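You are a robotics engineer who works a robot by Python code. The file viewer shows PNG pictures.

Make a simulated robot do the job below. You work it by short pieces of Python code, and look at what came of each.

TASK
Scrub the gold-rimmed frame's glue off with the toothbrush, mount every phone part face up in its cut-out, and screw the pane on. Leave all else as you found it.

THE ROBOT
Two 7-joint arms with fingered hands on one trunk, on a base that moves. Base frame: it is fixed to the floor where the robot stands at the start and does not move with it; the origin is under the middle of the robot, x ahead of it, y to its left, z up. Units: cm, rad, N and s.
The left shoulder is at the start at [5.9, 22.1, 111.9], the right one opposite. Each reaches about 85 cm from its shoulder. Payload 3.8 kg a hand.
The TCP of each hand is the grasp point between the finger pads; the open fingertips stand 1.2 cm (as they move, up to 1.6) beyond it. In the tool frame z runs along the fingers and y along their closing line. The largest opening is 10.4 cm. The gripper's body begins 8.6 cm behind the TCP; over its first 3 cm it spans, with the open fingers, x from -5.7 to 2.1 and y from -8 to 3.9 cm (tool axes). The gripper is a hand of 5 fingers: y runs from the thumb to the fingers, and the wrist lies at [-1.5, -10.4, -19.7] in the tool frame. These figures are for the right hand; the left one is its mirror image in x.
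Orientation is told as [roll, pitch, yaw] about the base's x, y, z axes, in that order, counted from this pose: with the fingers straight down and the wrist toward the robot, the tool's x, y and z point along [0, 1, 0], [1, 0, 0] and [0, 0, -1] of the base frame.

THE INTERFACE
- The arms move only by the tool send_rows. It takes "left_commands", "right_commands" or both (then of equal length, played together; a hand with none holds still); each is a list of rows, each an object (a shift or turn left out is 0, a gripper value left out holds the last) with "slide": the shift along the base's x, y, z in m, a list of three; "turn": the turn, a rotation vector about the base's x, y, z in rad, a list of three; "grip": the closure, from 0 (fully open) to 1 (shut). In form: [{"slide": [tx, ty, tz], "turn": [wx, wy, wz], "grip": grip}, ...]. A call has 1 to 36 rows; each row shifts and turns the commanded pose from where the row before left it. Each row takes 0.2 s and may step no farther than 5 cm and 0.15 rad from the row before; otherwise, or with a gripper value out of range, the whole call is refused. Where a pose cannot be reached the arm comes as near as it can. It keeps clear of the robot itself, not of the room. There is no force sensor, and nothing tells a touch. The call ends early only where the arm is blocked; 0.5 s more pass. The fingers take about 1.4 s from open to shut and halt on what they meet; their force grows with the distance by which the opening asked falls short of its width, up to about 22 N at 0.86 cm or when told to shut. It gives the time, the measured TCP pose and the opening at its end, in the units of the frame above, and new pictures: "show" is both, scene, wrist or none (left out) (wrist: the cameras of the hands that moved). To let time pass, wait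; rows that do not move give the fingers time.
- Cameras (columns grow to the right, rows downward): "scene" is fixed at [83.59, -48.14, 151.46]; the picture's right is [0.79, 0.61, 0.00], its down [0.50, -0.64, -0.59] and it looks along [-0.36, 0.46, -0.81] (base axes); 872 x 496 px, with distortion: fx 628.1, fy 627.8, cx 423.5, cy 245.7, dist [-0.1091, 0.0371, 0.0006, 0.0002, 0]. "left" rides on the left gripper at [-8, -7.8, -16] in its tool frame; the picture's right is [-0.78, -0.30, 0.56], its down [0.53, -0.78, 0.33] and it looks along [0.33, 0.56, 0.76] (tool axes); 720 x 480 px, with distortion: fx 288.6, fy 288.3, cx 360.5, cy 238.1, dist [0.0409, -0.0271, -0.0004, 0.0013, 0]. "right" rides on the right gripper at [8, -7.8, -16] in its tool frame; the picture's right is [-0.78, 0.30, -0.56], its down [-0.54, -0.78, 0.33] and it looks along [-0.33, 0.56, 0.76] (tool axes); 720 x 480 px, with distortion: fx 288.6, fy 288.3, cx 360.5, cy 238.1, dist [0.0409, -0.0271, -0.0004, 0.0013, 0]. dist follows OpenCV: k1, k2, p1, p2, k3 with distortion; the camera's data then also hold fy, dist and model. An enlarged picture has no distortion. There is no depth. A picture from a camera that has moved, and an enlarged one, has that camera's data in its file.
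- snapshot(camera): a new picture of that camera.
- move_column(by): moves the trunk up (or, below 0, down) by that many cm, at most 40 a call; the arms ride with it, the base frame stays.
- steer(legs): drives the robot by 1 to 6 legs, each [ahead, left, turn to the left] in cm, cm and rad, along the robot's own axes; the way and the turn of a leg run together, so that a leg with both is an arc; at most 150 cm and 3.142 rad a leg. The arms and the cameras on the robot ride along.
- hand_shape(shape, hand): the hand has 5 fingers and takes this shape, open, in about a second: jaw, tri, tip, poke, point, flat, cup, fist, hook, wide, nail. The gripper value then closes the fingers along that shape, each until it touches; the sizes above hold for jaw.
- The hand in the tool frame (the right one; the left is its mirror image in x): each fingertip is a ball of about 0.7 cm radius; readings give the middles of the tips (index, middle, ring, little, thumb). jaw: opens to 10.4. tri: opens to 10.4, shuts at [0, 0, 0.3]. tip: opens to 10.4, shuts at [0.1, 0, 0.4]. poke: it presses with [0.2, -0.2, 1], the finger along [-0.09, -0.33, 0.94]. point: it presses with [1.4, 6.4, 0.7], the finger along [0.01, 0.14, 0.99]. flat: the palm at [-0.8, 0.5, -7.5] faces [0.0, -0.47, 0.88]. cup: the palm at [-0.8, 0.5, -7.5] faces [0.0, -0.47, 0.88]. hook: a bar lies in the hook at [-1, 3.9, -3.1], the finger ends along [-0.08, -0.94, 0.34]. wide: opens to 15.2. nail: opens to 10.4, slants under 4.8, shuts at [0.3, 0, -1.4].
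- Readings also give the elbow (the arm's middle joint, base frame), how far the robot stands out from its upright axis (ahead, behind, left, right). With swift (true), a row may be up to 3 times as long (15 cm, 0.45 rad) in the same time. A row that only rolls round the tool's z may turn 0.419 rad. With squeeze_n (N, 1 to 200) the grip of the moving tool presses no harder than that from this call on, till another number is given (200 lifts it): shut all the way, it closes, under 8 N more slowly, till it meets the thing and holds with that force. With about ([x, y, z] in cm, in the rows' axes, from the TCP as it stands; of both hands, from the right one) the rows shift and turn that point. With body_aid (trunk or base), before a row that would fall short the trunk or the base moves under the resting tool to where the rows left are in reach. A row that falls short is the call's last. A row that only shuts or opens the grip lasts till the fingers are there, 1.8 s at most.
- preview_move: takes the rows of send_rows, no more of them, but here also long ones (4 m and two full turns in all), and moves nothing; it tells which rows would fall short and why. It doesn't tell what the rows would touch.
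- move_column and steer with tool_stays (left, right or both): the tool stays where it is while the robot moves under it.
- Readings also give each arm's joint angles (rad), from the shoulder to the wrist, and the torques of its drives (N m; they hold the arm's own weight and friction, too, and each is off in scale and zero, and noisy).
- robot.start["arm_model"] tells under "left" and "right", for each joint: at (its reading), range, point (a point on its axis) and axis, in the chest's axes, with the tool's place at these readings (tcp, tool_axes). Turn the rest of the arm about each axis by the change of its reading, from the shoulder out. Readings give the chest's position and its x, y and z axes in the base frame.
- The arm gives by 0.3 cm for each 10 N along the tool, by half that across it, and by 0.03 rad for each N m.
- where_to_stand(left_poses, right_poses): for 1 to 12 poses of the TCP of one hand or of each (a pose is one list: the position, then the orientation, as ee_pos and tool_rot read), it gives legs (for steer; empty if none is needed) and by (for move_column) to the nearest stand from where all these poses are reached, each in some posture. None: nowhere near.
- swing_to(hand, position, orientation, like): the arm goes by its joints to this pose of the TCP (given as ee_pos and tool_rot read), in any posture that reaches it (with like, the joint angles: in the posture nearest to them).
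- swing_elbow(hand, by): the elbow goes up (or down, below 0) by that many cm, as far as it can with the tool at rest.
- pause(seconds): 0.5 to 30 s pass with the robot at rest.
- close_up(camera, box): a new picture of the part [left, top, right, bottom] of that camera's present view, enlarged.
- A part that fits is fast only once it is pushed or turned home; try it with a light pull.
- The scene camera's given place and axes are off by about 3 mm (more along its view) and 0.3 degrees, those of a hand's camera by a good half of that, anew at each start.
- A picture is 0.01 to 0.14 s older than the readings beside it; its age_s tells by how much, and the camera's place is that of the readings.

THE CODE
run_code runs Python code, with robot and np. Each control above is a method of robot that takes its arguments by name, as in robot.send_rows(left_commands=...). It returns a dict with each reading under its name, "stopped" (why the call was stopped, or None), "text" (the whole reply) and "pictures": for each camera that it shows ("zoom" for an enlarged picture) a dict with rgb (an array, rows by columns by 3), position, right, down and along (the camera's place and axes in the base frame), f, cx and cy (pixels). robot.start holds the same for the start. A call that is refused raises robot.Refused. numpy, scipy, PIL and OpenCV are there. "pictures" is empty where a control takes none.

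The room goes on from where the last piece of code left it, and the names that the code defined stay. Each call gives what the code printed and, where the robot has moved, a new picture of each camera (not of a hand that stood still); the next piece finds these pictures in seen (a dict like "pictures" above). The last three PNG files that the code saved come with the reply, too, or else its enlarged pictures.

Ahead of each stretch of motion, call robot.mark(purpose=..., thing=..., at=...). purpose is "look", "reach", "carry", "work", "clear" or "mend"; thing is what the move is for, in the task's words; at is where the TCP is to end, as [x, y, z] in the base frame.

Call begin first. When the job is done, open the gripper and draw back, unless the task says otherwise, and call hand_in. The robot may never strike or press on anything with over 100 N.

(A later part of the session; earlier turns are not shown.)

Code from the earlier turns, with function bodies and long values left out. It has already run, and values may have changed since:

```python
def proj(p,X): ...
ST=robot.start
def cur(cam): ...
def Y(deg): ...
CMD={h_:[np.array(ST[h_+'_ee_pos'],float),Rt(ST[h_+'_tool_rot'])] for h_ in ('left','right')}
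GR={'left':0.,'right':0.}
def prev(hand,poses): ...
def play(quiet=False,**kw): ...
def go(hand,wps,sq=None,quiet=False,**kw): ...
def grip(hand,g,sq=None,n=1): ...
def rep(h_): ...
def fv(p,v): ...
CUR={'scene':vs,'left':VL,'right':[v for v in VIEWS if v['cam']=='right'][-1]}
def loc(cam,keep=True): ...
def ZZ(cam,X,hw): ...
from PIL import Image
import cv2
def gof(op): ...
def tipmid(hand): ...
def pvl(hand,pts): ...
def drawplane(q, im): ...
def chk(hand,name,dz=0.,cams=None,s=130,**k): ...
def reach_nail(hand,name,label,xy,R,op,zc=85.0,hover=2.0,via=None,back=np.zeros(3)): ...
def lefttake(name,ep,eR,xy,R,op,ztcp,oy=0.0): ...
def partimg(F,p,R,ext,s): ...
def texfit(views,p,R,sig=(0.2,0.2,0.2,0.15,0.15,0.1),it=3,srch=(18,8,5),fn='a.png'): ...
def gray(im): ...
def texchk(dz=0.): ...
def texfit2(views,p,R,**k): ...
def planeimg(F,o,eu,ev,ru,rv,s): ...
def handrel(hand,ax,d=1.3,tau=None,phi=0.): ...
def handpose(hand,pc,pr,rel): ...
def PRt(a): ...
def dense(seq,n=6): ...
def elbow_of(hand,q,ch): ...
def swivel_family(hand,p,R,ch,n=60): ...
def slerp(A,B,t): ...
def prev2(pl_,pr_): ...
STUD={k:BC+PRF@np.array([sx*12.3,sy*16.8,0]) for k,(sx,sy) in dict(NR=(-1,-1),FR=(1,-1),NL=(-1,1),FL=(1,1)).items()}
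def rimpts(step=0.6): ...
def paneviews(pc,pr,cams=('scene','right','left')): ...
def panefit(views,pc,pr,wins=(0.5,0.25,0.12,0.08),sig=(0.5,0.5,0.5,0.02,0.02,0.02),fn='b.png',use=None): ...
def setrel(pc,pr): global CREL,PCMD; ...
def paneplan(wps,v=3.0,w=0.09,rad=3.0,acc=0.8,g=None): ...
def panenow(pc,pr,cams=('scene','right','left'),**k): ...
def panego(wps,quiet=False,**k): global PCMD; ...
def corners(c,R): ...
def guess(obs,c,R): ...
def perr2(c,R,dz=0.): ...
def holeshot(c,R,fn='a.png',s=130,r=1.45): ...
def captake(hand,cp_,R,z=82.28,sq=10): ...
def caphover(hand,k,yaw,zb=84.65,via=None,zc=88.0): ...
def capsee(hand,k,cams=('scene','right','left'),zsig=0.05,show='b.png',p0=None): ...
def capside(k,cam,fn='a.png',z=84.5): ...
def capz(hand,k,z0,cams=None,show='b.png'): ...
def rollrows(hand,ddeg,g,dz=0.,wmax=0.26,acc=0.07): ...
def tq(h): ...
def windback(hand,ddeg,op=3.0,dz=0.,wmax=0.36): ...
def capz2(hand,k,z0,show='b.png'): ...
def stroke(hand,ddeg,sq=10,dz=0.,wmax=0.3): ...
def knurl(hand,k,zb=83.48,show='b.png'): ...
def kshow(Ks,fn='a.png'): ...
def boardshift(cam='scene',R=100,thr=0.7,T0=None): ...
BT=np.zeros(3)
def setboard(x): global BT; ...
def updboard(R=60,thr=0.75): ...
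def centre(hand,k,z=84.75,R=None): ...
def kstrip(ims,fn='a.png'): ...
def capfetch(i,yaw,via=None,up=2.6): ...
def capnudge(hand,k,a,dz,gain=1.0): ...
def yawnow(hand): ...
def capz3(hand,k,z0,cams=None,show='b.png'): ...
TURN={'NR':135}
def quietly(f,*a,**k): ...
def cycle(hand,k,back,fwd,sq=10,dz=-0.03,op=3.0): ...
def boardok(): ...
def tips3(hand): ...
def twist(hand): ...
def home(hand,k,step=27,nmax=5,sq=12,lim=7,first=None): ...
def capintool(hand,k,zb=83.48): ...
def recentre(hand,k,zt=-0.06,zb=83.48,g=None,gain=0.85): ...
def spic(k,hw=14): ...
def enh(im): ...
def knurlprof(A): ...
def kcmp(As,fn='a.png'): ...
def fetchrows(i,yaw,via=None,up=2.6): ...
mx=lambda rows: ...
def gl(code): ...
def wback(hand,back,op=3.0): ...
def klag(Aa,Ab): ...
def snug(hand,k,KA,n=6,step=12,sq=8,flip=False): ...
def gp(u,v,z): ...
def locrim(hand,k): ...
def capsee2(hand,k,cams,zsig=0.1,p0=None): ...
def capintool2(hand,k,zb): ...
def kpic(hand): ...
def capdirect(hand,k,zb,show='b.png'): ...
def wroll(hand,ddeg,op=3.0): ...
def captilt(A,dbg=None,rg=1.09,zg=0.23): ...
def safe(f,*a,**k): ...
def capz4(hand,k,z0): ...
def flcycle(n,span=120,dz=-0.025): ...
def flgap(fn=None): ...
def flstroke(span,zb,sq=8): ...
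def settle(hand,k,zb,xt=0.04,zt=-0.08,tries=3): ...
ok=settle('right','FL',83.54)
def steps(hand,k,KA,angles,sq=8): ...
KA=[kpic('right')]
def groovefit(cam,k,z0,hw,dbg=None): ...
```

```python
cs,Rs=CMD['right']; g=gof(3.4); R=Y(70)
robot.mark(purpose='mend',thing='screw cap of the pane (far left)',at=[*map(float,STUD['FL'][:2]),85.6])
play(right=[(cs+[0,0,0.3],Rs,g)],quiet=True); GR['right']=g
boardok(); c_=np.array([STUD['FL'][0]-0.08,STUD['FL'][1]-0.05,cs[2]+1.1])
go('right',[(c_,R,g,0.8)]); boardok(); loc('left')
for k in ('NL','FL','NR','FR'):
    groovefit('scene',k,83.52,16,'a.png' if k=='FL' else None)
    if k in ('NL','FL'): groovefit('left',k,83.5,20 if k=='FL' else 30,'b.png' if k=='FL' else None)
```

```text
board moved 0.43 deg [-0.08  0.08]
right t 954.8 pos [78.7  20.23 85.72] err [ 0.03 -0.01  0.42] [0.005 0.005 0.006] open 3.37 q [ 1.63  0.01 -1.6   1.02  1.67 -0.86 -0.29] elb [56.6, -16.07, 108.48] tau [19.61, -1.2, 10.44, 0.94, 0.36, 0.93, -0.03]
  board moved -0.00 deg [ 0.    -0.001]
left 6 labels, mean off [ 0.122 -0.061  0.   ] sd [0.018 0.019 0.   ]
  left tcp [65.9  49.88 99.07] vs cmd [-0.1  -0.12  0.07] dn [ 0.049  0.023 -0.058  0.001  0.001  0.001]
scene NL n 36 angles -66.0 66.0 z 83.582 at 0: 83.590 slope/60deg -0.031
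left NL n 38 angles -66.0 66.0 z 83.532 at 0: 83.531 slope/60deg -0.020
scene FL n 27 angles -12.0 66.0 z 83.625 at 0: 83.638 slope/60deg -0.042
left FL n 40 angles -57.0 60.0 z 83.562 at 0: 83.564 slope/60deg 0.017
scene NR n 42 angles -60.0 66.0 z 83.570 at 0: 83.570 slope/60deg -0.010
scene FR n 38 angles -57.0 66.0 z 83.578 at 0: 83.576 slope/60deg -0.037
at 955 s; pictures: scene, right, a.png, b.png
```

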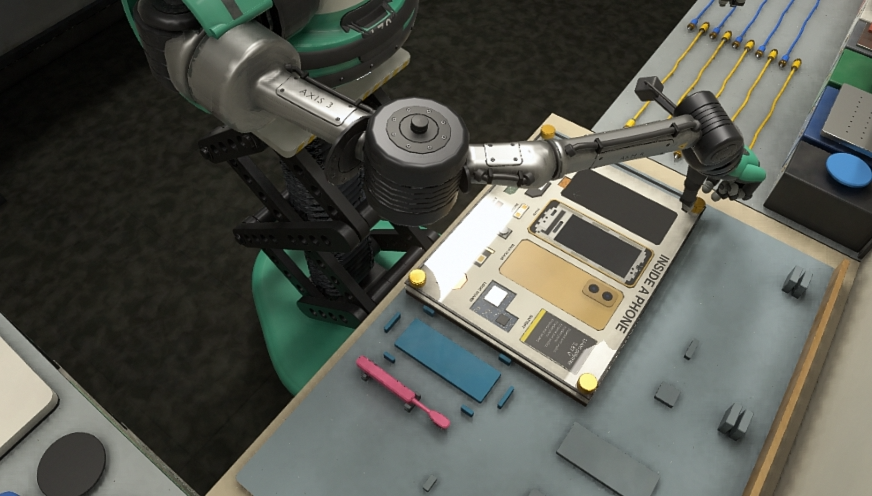

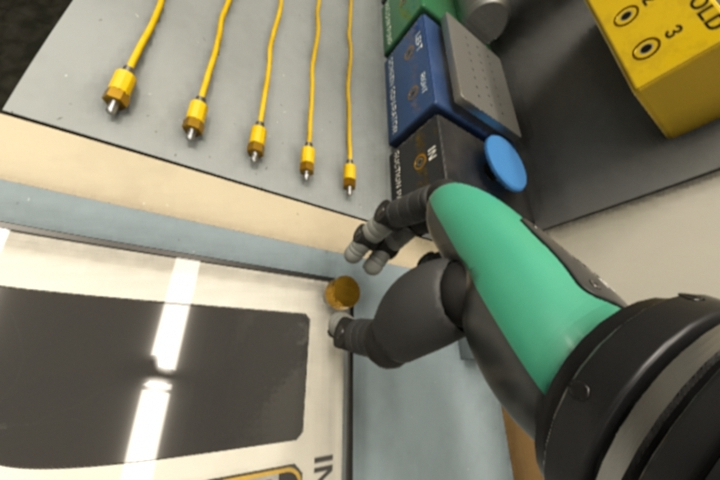

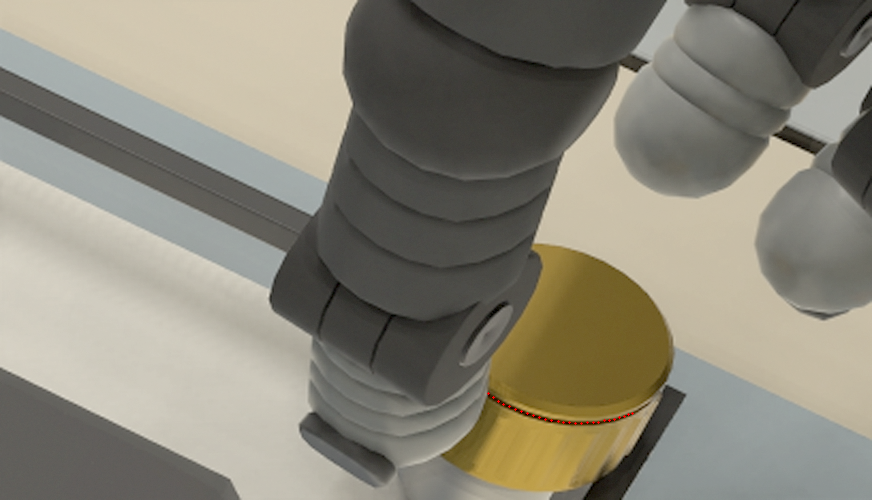

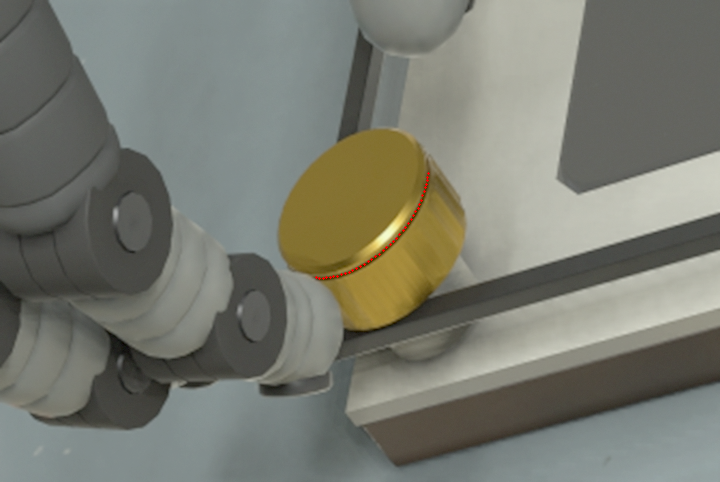

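```python
def steps(hand,k,KA,angles,g=1.0,sq=10):
    for s_ in angles:
        rows=rollrows(hand,-s_,g,wmax=0.2); t=prev(hand,rows)
        if 'every row' not in t: print(t); return 'reach'
        play(quiet=True,squeeze_n=sq,**{hand:rows}); TURN[k]+=s_; KA.append(kpic(hand)); t3=tips3(hand)
        l=safe(klag,KA[-2],KA[-1]); xt=safe(captilt,KA[-1])
        px=None if xt is None else round(xt[0]+0.434*xt[2]+0.08,2)
        print('  at',TURN[k],'yaw %.0f'%yawnow(hand),'lag',None if l is None else np.round(l,1).tolist(),'cap x',px,t3.tolist(),ST[hand+'_opening'],ST[hand+'_ee_pos'],'tau7',tq(hand)[6])
        if t3[2,0]<-0.26: return 'tight?'
        if t3[2,0]>0.26 or px is None or abs(px)>0.35: return 'off'
    return 'on'
robot.mark(purpose='work',thing='screw cap of the pane (far left)',at=[*map(float,STUD['FL'][:2]),84.62])
GR['right']=gof(3.0)
ok=settle('right','FL',83.52,xt=0.0,zt=-0.1); print(ok); rep('right')
if ok:
    GG=gof(1.15); grip('right',GG,sq=10); KA=[kpic('right')]; captilt(KA[0])
    print(steps('right','FL',KA,[22,22],g=GG)); boardok(); kcmp(KA[-4:]); Image.fromarray(flgap()).save('b.png')
```

```text
tcp [78.76 20.29 85.79] cap seen at [-0.02  0.07] cap top in tool [0.05 0.06 1.08] [15, 57, 43]
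  tcp [78.57 20.27 84.73] cap seen at [-0.05  0.04] cap top in tool [-0.09  0.1   0.02] [29, 88]
  tcp [78.72 20.24 84.7 ] cap seen at [ 0.   -0.05] cap top in tool [-0.03  0.02 -0.01] [32, 82]
False
right t 956.4 pos [78.71 20.2  84.71] err [ 0.01 -0.1   0.65] [0.003 0.005 0.005] open 3.06 q [ 1.61  0.   -1.61  1.    1.66 -0.84 -0.3 ] elb [56.96, -16.09, 108.16] tau [17.17, -1.5, 7.77, 1.13, 0.19, 0.65, -0.03]
at 956 s; pictures: scene, right, b.png
```

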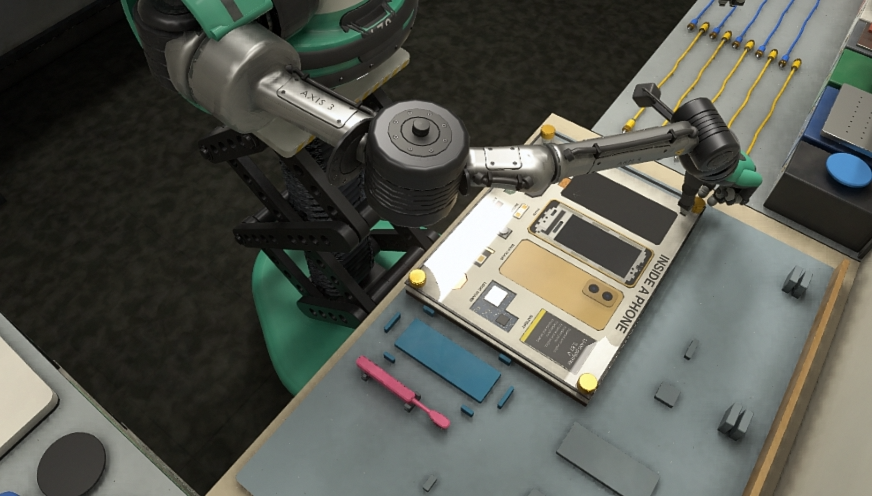

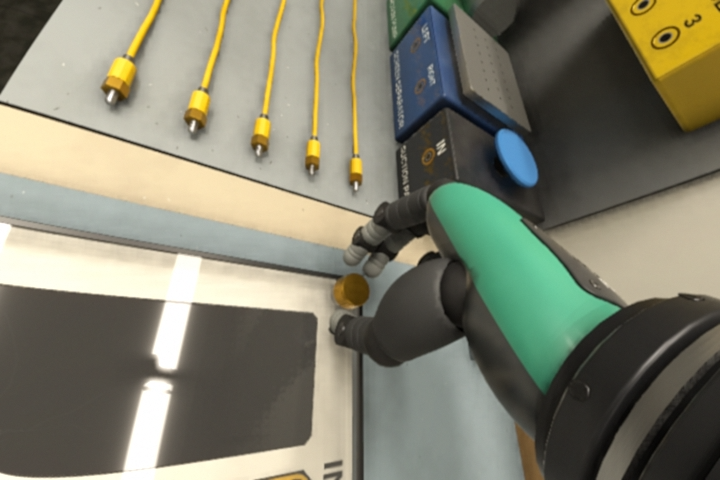

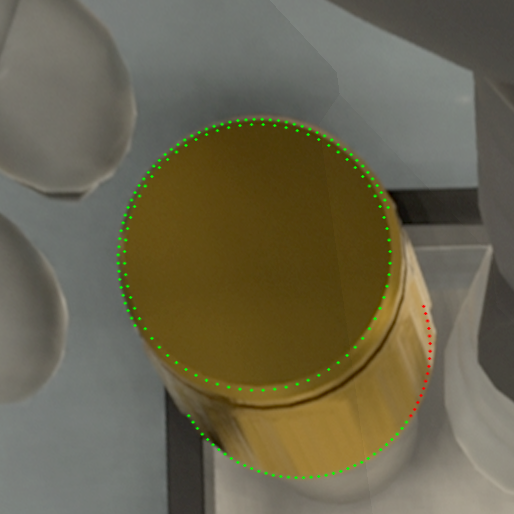

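```python
cs,Rs=CMD['right']; GG=gof(1.15)
play(right=[(cs+[0,0,0.24],Rs,GR['right']),(cs+[0,0,0.24],Rs,GG)],squeeze_n=10); print(tips3('right').tolist())
KA=[kpic('right')]; captilt(KA[0])
print(steps('right','FL',KA,[22,22],g=GG)); boardok(); kcmp(KA[-4:]); Image.fromarray(flgap()).save('b.png')
```

```text
right t 957.7 pos [78.76 20.25 84.65] err [ 0.06 -0.05  0.35] [0.003 0.005 0.005] open 1.42 q [ 1.61  0.   -1.6   1.    1.66 -0.84 -0.3 ] elb [56.96, -16.09, 108.16] tau [19.9, -1.06, 10.44, 1.58, 0.3, 1.51, 0.03]
[[0.9, 1.15, 0.39], [-0.88, 1.34, 0.29], [0.0, -1.46, 0.28]]
pos [-0.08  0.05  0.17] tilt about tool x,y [1.4 0.1] sd [0.1 0.1] n 118 117 92 rms 2.7
  at 1205 yaw 48 lag [7.8, 0.6] cap x 0.13 [[0.81, 0.92, 0.38], [-0.88, 1.2, 0.34], [-0.03, -1.48, 0.37]] 0.96 [78.79, 20.28, 84.88] tau7 -0.03
  at 1227 yaw 26 lag [12.9, 0.7] cap x 0.07 [[0.9, 0.98, 0.38], [-0.88, 1.2, 0.34], [-0.03, -1.48, 0.37]] 0.91 [78.75, 20.3, 84.85] tau7 0.08
on
  board moved -0.00 deg [0.001 0.001]
apex [222, 216, 218]
at 961 s; pictures: scene, right, a.png, b.png
```

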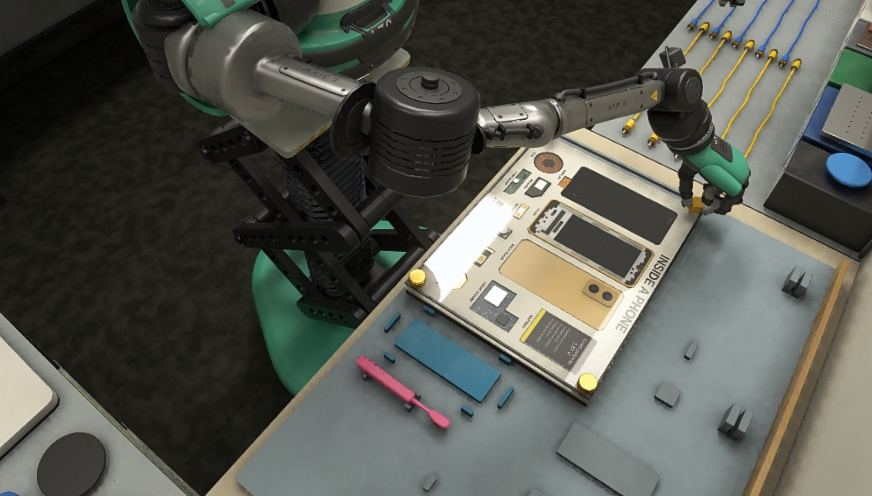

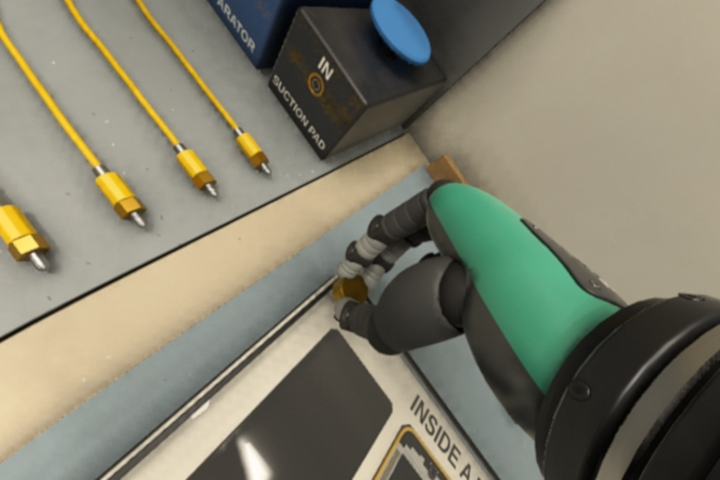

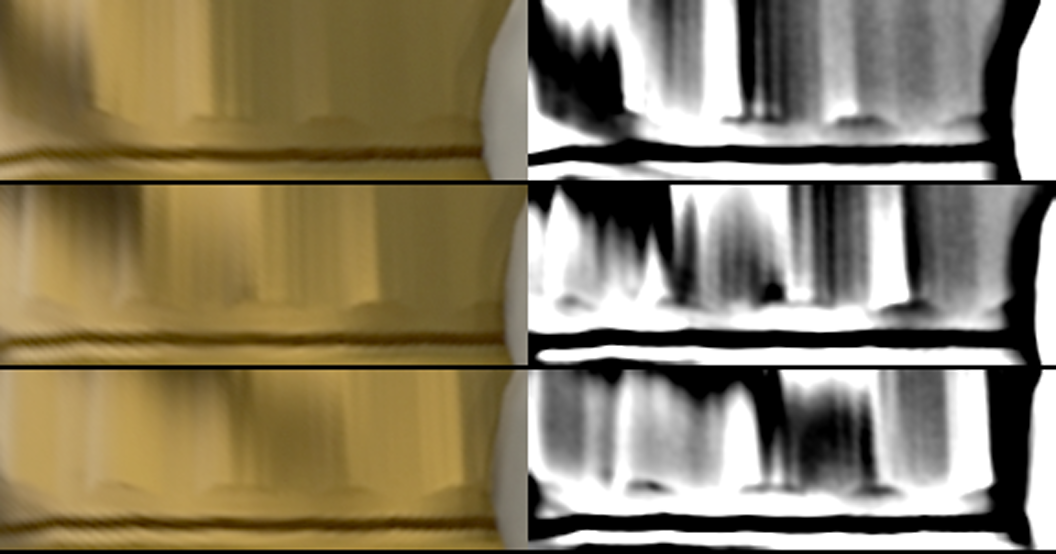

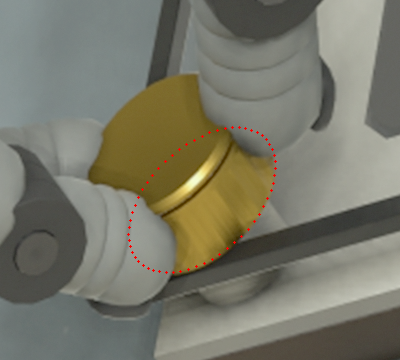

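```python
GG=gof(0.65); grip('right',GG,sq=10); KA=[kpic('right')]
print(steps('right','FL',KA,[14,14,14],g=GG)); boardok(); kcmp(KA[-4:]); Image.fromarray(flgap()).save('b.png')
```

```text
right t 961.5 pos [78.73 20.08 84.88] err [ 0.03 -0.22  0.58] [ 0.005 -0.001  0.006] open 0.83 q [ 1.77 -0.03 -1.83  1.23  1.12 -0.92  1.03] elb [56.89, -15.14, 111.92] tau [18.16, -0.92, 10.12, 0.91, 0.01, 0.6, 0.12]
tips [[0.9, 0.98, 0.38], [-0.88, 1.2, 0.34], [-2.61, -0.77, -6.0], [-3.57, -0.85, -6.66], [-0.05, -1.26, 0.29]]
  at 1241 yaw 12 lag [2.7, 0.7] cap x 0.02 [[0.9, 0.98, 0.38], [-0.92, 1.25, 0.48], [-0.01, -1.13, 0.32]] 0.8 [78.58, 20.31, 84.72] tau7 -0.15
  at 1255 yaw -2 lag [-2.0, 0.8] cap x 0.14 [[0.97, 0.99, 0.39], [-0.89, 1.18, 0.42], [-0.02, -1.43, 0.37]] 0.72 [78.67, 20.21, 84.77] tau7 -0.11
  at 1269 yaw -16 lag [0.7, 0.1] cap x 0.11 [[0.91, 1.01, 0.52], [-0.89, 1.32, 0.55], [-0.02, -1.43, 0.37]] 0.77 [78.74, 20.42, 84.73] tau7 -0.11
on
  board moved 0.00 deg [-0.003 -0.002]
apex [215, 197, 198, 225]
at 965 s; pictures: scene, right, a.png, b.png
```

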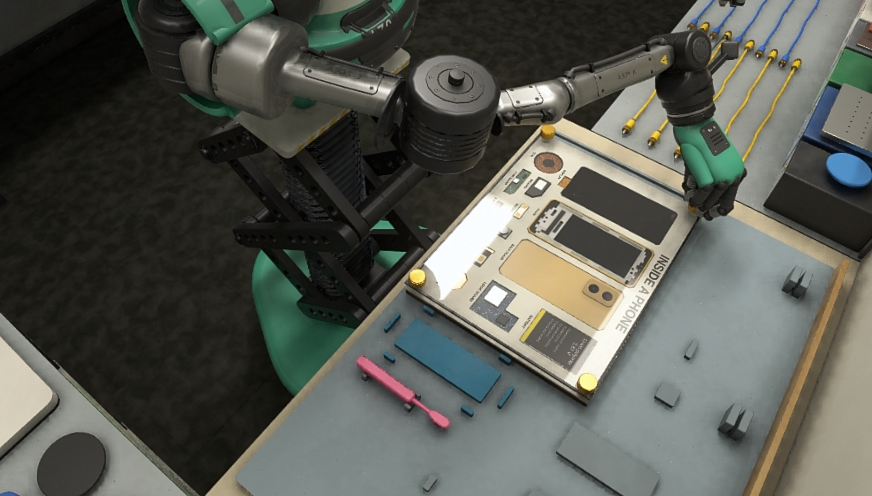

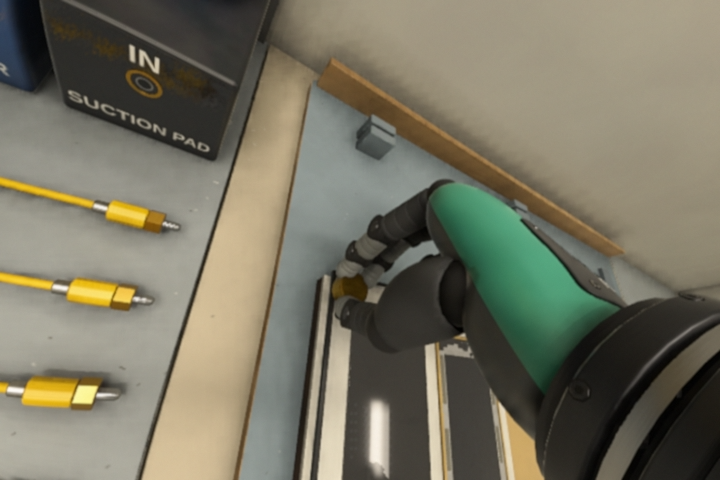

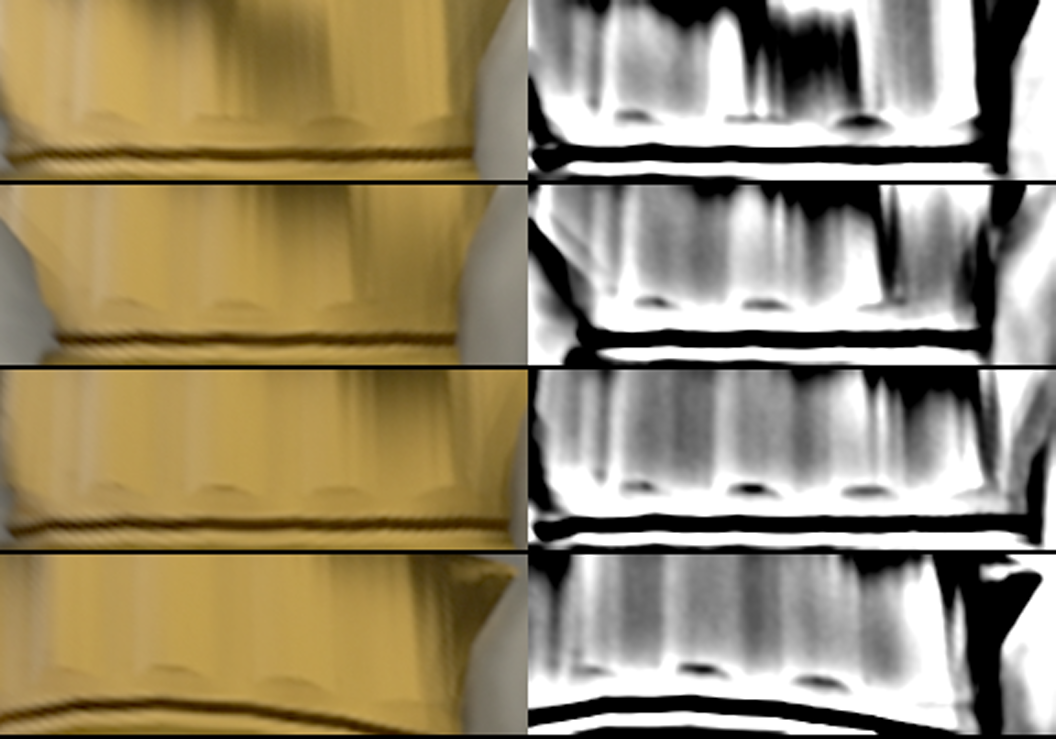

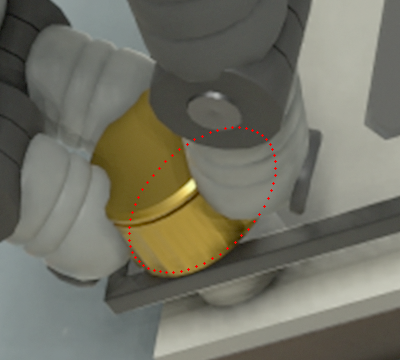

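```python
wroll('right',92); boardok(); loc('left')
groovefit('scene','FL',83.52,16,'a.png'); groovefit('left','FL',83.5,20,'c.png'); groovefit('left','NL',83.5,30)
e,Qt=capdirect('right','FL',83.5); print(yawnow('right'))
```

```text
right t 968.1 pos [78.58 20.18 84.67] err [-0.12 -0.12  0.37] [0.001 0.001 0.005] open 2.83 q [ 1.5  -0.02 -1.39  0.94  1.54 -0.98 -0.47] elb [56.49, -15.04, 105.56] tau [19.22, -2.25, 9.05, 2.08, 0.39, 0.85, -0.07]
  board moved 0.00 deg [-0.001 -0.001]
left 6 labels, mean off [0.006 0.041 0.   ] sd [0.006 0.034 0.   ]
  left tcp [65.9  49.87 99.15] vs cmd [-0.1  -0.13  0.15] dn [ 0.014  0.03  -0.04   0.001  0.     0.   ]
scene FL n 24 angles -3.0 66.0 z 83.597 at 0: 83.615 slope/60deg -0.045
left FL n 33 angles -39.0 60.0 z 83.555 at 0: 83.552 slope/60deg 0.031
left NL n 38 angles -66.0 66.0 z 83.535 at 0: 83.532 slope/60deg -0.015
  tcp [78.59 20.28 84.68] cap seen at [-0.09  0.06] cap top in tool [-0.05  0.08 -0.01] [34, 53, 42]
76.00000000000001
at 968 s; pictures: scene, right, a.png, c.png, b.png
```

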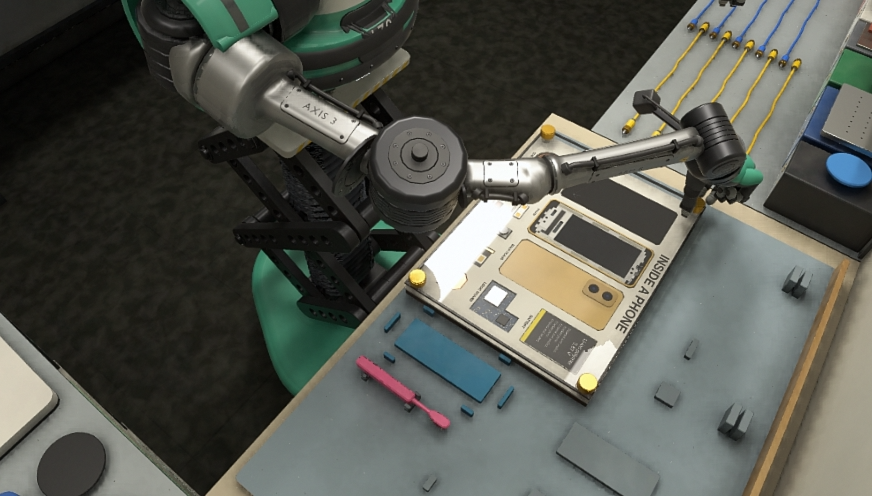

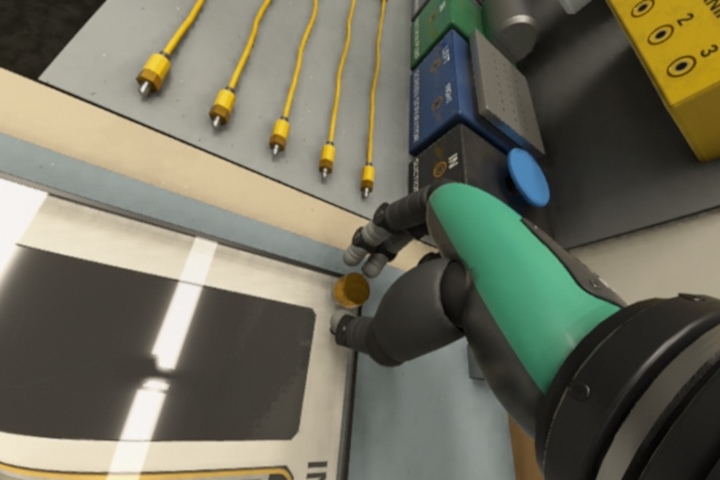

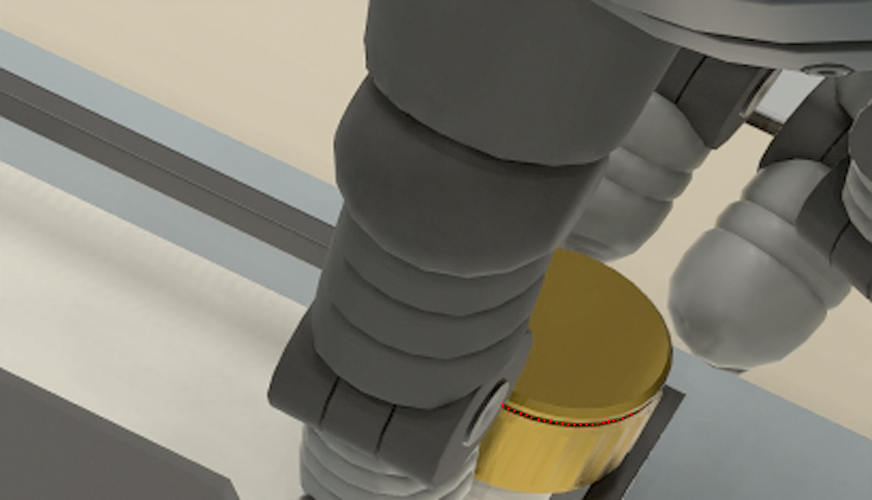

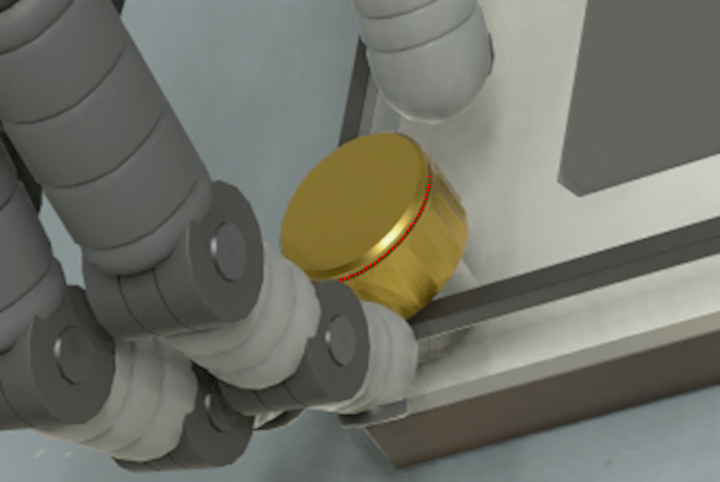

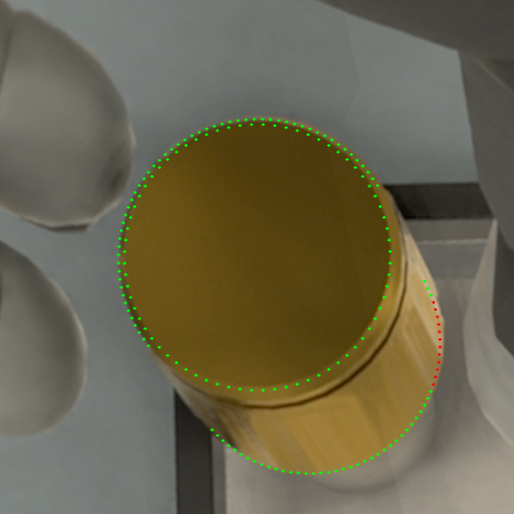

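```python
cs,Rs=CMD['right']; GG=gof(0.6)
play(right=[(cs+[0,0,0.04],Rs,GG)],squeeze_n=10); print(tips3('right').tolist()); KA=[kpic('right')]
r_=steps('right','FL',KA,[52],g=GG)
for i in range(3):
    if r_!='on': break
    r_=steps('right','FL',KA,[13],g=GG)
    l=safe(klag,KA[-2],KA[-1])
    if l is None or l[0]>7: break
print(r_); boardok(); kcmp(KA[-4:]); Image.fromarray(flgap()).save('b.png')
```

```text
right t 969.4 pos [78.74 20.   84.7 ] err [ 0.04 -0.3   0.36] [0.    0.    0.003] open 1.02 q [ 1.5  -0.03 -1.39  0.94  1.54 -0.98 -0.47] elb [56.49, -15.04, 105.56] tau [17.78, -2.42, 8.15, 2.34, 0.4, 1.23, 0.01]
[[0.94, 1.1, 0.45], [-0.92, 1.07, 0.45], [0.1, -1.31, 0.22]]
  at 1321 yaw 24 lag [1.0, 0.3] cap x 0.16 [[0.89, 0.99, 0.42], [-0.91, 1.15, 0.37], [-0.11, -1.29, 0.3]] 0.91 [78.73, 20.02, 84.7] tau7 0.02
  at 1334 yaw 11 lag [8.2, 0.8] cap x 0.09 [[0.89, 0.99, 0.42], [-0.88, 1.17, 0.53], [-0.15, -1.34, 0.28]] 0.78 [78.73, 20.28, 84.75] tau7 0.03
on
  board moved 0.01 deg [0.002 0.011]
apex [162, 195, 211]
at 972 s; pictures: scene, right, a.png, b.png
```

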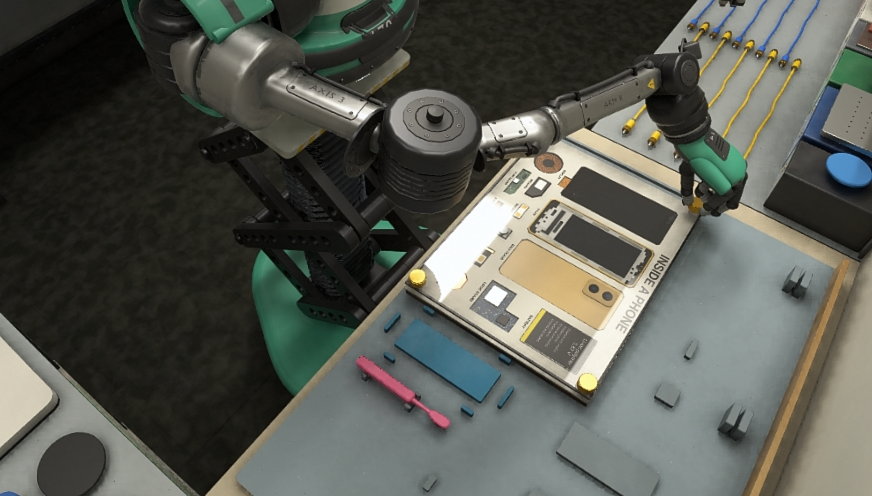

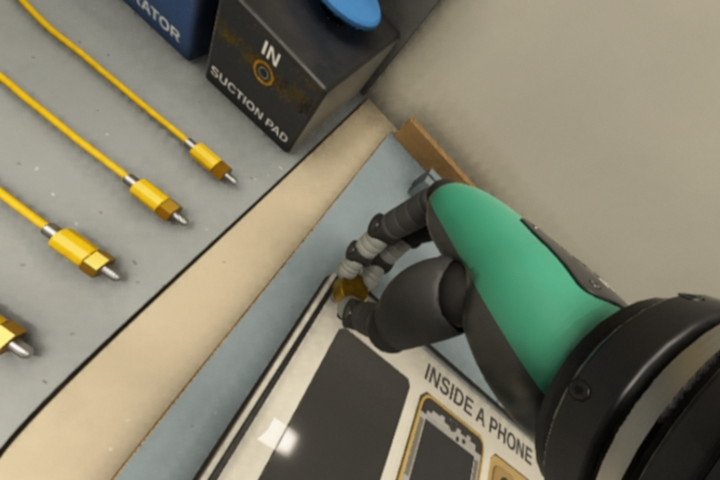

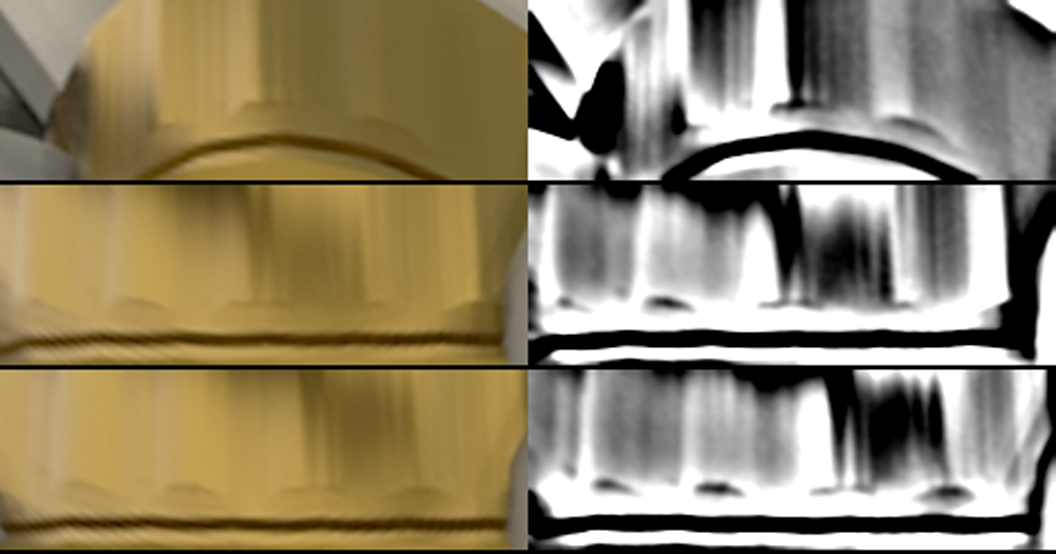

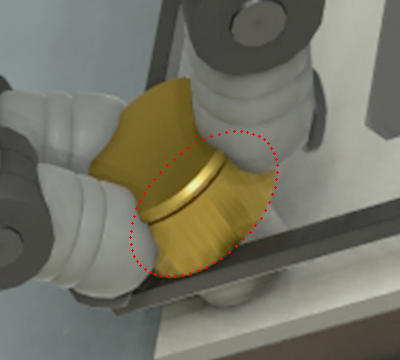

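```python
def fixpic(cam,k,box=None,hw=12):
    if box is None:
        p=fv(cur(cam),CUR[cam]); 
        u=proj(p,np.array([[*STUD[k][:2],84.1]]))[0]; w=hw; box=[int(u[0]-w*1.5),int(u[1]-w),int(u[0]+w*1.5),int(u[1]+w)]
    im=robot.close_up(camera=cam,box=box)['pictures']['zoom']['rgb']; return np.clip(255*(im/255.)**0.6,0,255).astype(np.uint8),box
L0,bl_=fixpic('left','FL',hw=14); C0,bs_=fixpic('scene','FL',hw=14); LL=[L0]; CC=[C0]
for i in range(2):
    r_=steps('right','FL',KA,[12],g=GG); LL.append(fixpic('left','FL',bl_)[0]); CC.append(fixpic('scene','FL',bs_)[0])
    if r_!='on': break
boardok(); kcmp(KA[-3:])
Image.fromarray(np.hstack([enh(i)[60:420,170:550] for i in LL])).save('b.png')
Image.fromarray(np.hstack([i[:,200:620] for i in CC])).save('c.png')
```

```text
at 1346 yaw -1 lag [8.8, 0.8] cap x 0.02 [[0.89, 0.99, 0.42], [-1.0, 1.34, 0.42], [0.16, -1.31, 0.28]] 0.87 [78.73, 20.31, 84.76] tau7 -0.1
  at 1358 yaw -13 lag [-3.4, 0.1] cap x 0.01 [[0.89, 0.99, 0.42], [-1.0, 1.34, 0.42], [0.06, -1.21, 0.36]] 0.95 [78.59, 20.21, 84.8] tau7 -0.11
  board moved -0.22 deg [-0.008 -0.101]
apex [211, 218, 66]
at 975 s; pictures: scene, right, a.png, b.png, c.png
```

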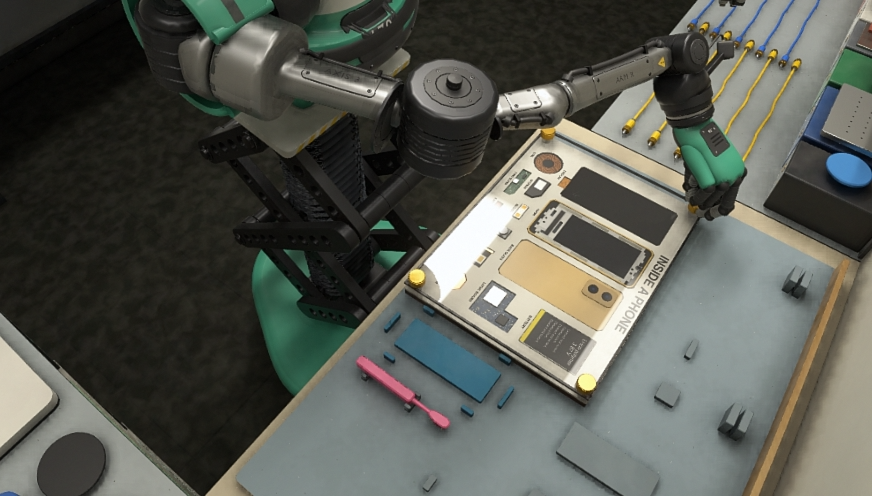

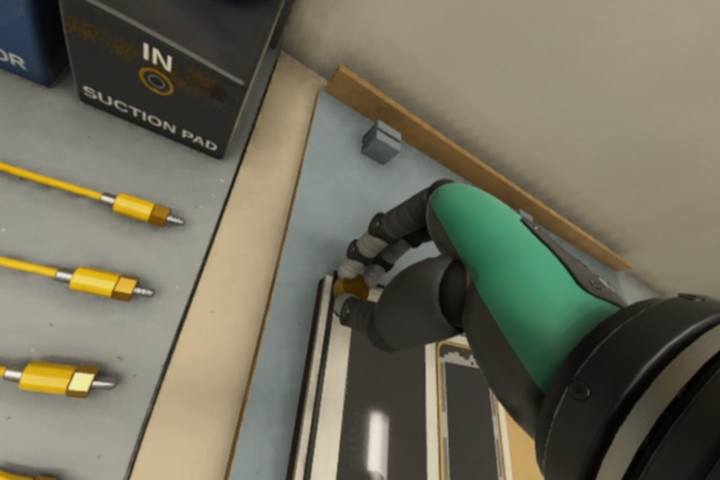

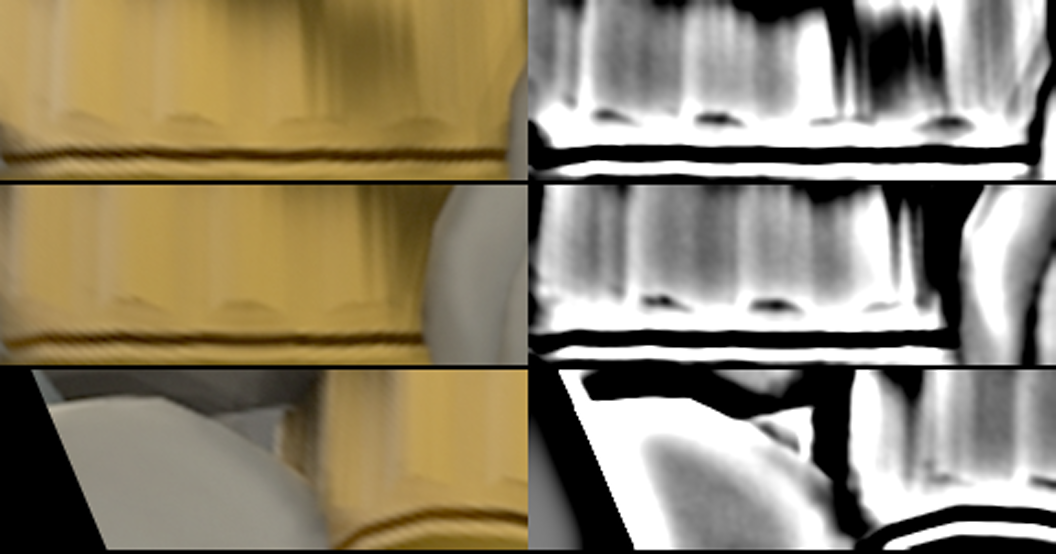

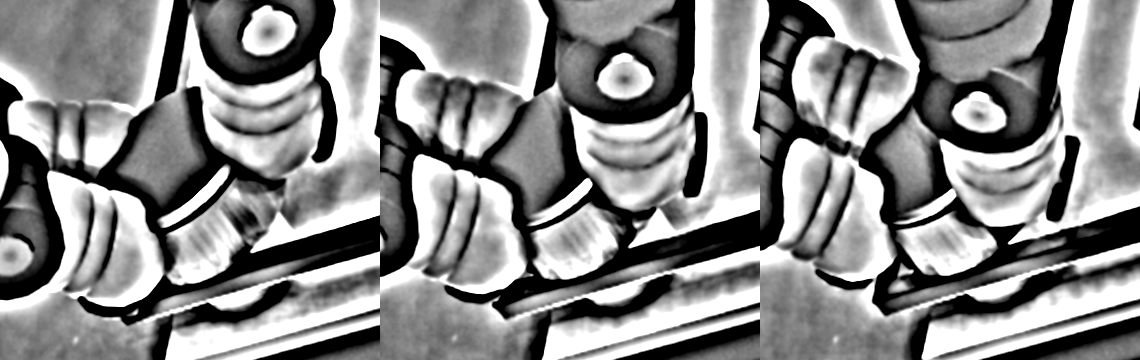

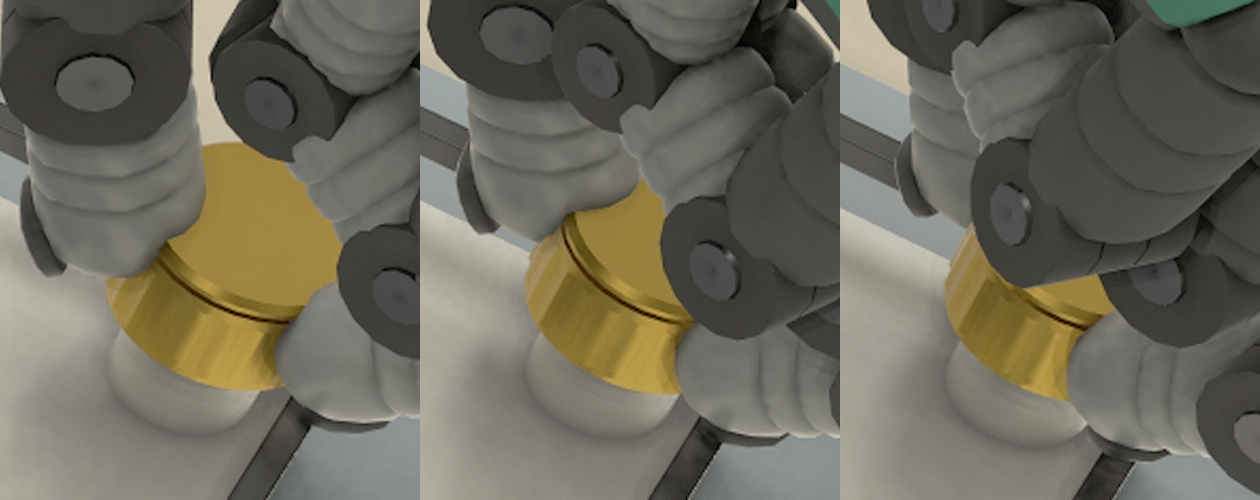

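```python
Image.fromarray(np.hstack([cv2.resize(enh(i)[260:420,300:500],None,fx=2,fy=2) for i in CC])).save('b.png')
loc('left')
for k in ('NL','FL','NR','FR'):
    groovefit('scene',k,83.52,16,'a.png' if k=='FL' else None)
    if k in ('NL','FL'): groovefit('left',k,83.5,20 if k=='FL' else 30)
print('in all',np.degrees(BT[0]).round(2),BT[1:].round(2))
```

```text
left 6 labels, mean off [-0.09  0.06  0.  ] sd [0.035 0.025 0.   ]
  left tcp [65.95 49.9  99.11] vs cmd [-0.05 -0.1   0.11] dn [-0.039  0.037 -0.045  0.    -0.001 -0.001]
scene NL n 38 angles -57.0 66.0 z 83.580 at 0: 83.587 slope/60deg -0.036
left NL n 37 angles -66.0 66.0 z 83.520 at 0: 83.519 slope/60deg -0.003
scene FL n 11 angles -15.0 15.0 z 83.600 at 0: 83.600 slope/60deg -0.025
left FL n 19 angles -63.0 -9.0 z 83.510 at 0: 83.536 slope/60deg 0.049
scene NR n 43 angles -60.0 66.0 z 83.565 at 0: 83.562 slope/60deg -0.016
scene FR n 35 angles -57.0 66.0 z 83.575 at 0: 83.569 slope/60deg -0.038
in all -0.19 [-1.8  -2.22]
at 975 s; pictures: b.png, a.png
```

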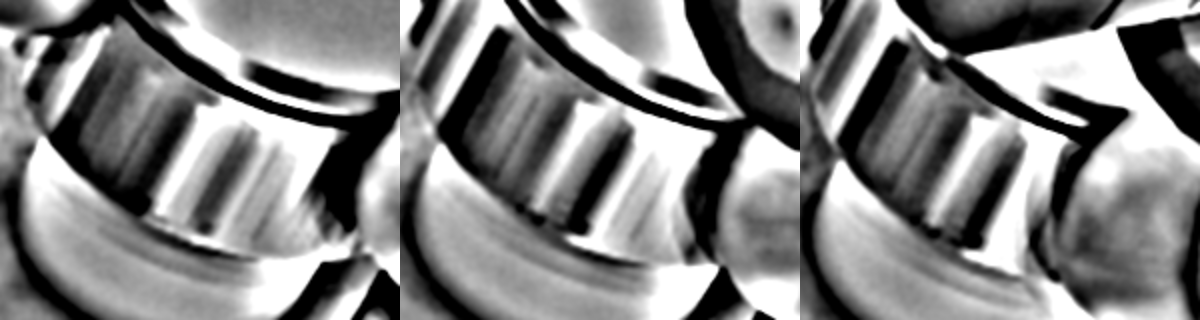

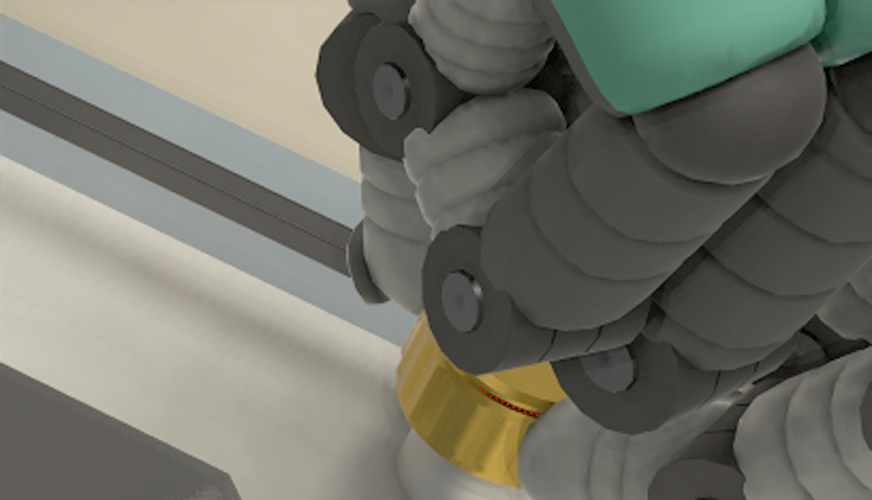

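```python
KA=[kpic('right')]; grip('right',1.0,sq=11); KA=[kpic('right')]; C0,_=fixpic('scene','FL',bs_); CC=[C0]; L0,_=fixpic('left','FL',bl_); LL=[L0]
for s_ in (7,6):
    r_=steps('right','FL',KA,[s_],g=1.0,sq=11); CC.append(fixpic('scene','FL',bs_)[0]); LL.append(fixpic('left','FL',bl_)[0])
    if r_!='on': break
print(r_); boardok(); kstrip(KA,'a.png')
Image.fromarray(np.hstack([cv2.resize(enh(i)[260:420,300:500],None,fx=2,fy=2) for i in CC])).save('b.png')
Image.fromarray(np.hstack([cv2.resize(enh(i)[220:380,270:470],None,fx=2,fy=2) for i in LL])).save('c.png')
```

```text
right t 975.4 pos [78.56 20.23 84.82] err [-0.14 -0.07  0.48] [ 0.004 -0.002 -0.   ] open 0.74 q [ 1.6  -0.24 -1.62  1.    0.82 -1.44  1.56] elb [55.36, -9.28, 108.07] tau [15.55, -0.68, 6.6, 0.93, -0.51, -0.26, -0.03]
tips [[1.03, 0.88, 0.31], [-0.93, 1.19, 0.46], [-2.47, -0.5, -6.5], [-3.68, -0.69, -7.08], [0.18, -0.98, 0.22]]
  at 1365 yaw -20 lag [11.9, 0.1] cap x -0.02 [[0.99, 0.98, 0.42], [-0.85, 1.39, 0.7], [0.09, -0.71, 0.12]] 0.81 [78.69, 20.28, 84.87] tau7 -0.19
  at 1371 yaw -26 lag [14.6, 0.1] cap x -0.04 [[0.9, 1.01, 0.39], [-0.85, 1.39, 0.7], [0.09, -0.63, 0.28]] 0.62 [78.74, 20.33, 84.9] tau7 -0.24
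on
  board moved -0.30 deg [ 0.05  -0.051]
at 978 s; pictures: scene, right, a.png, b.png, c.png
```

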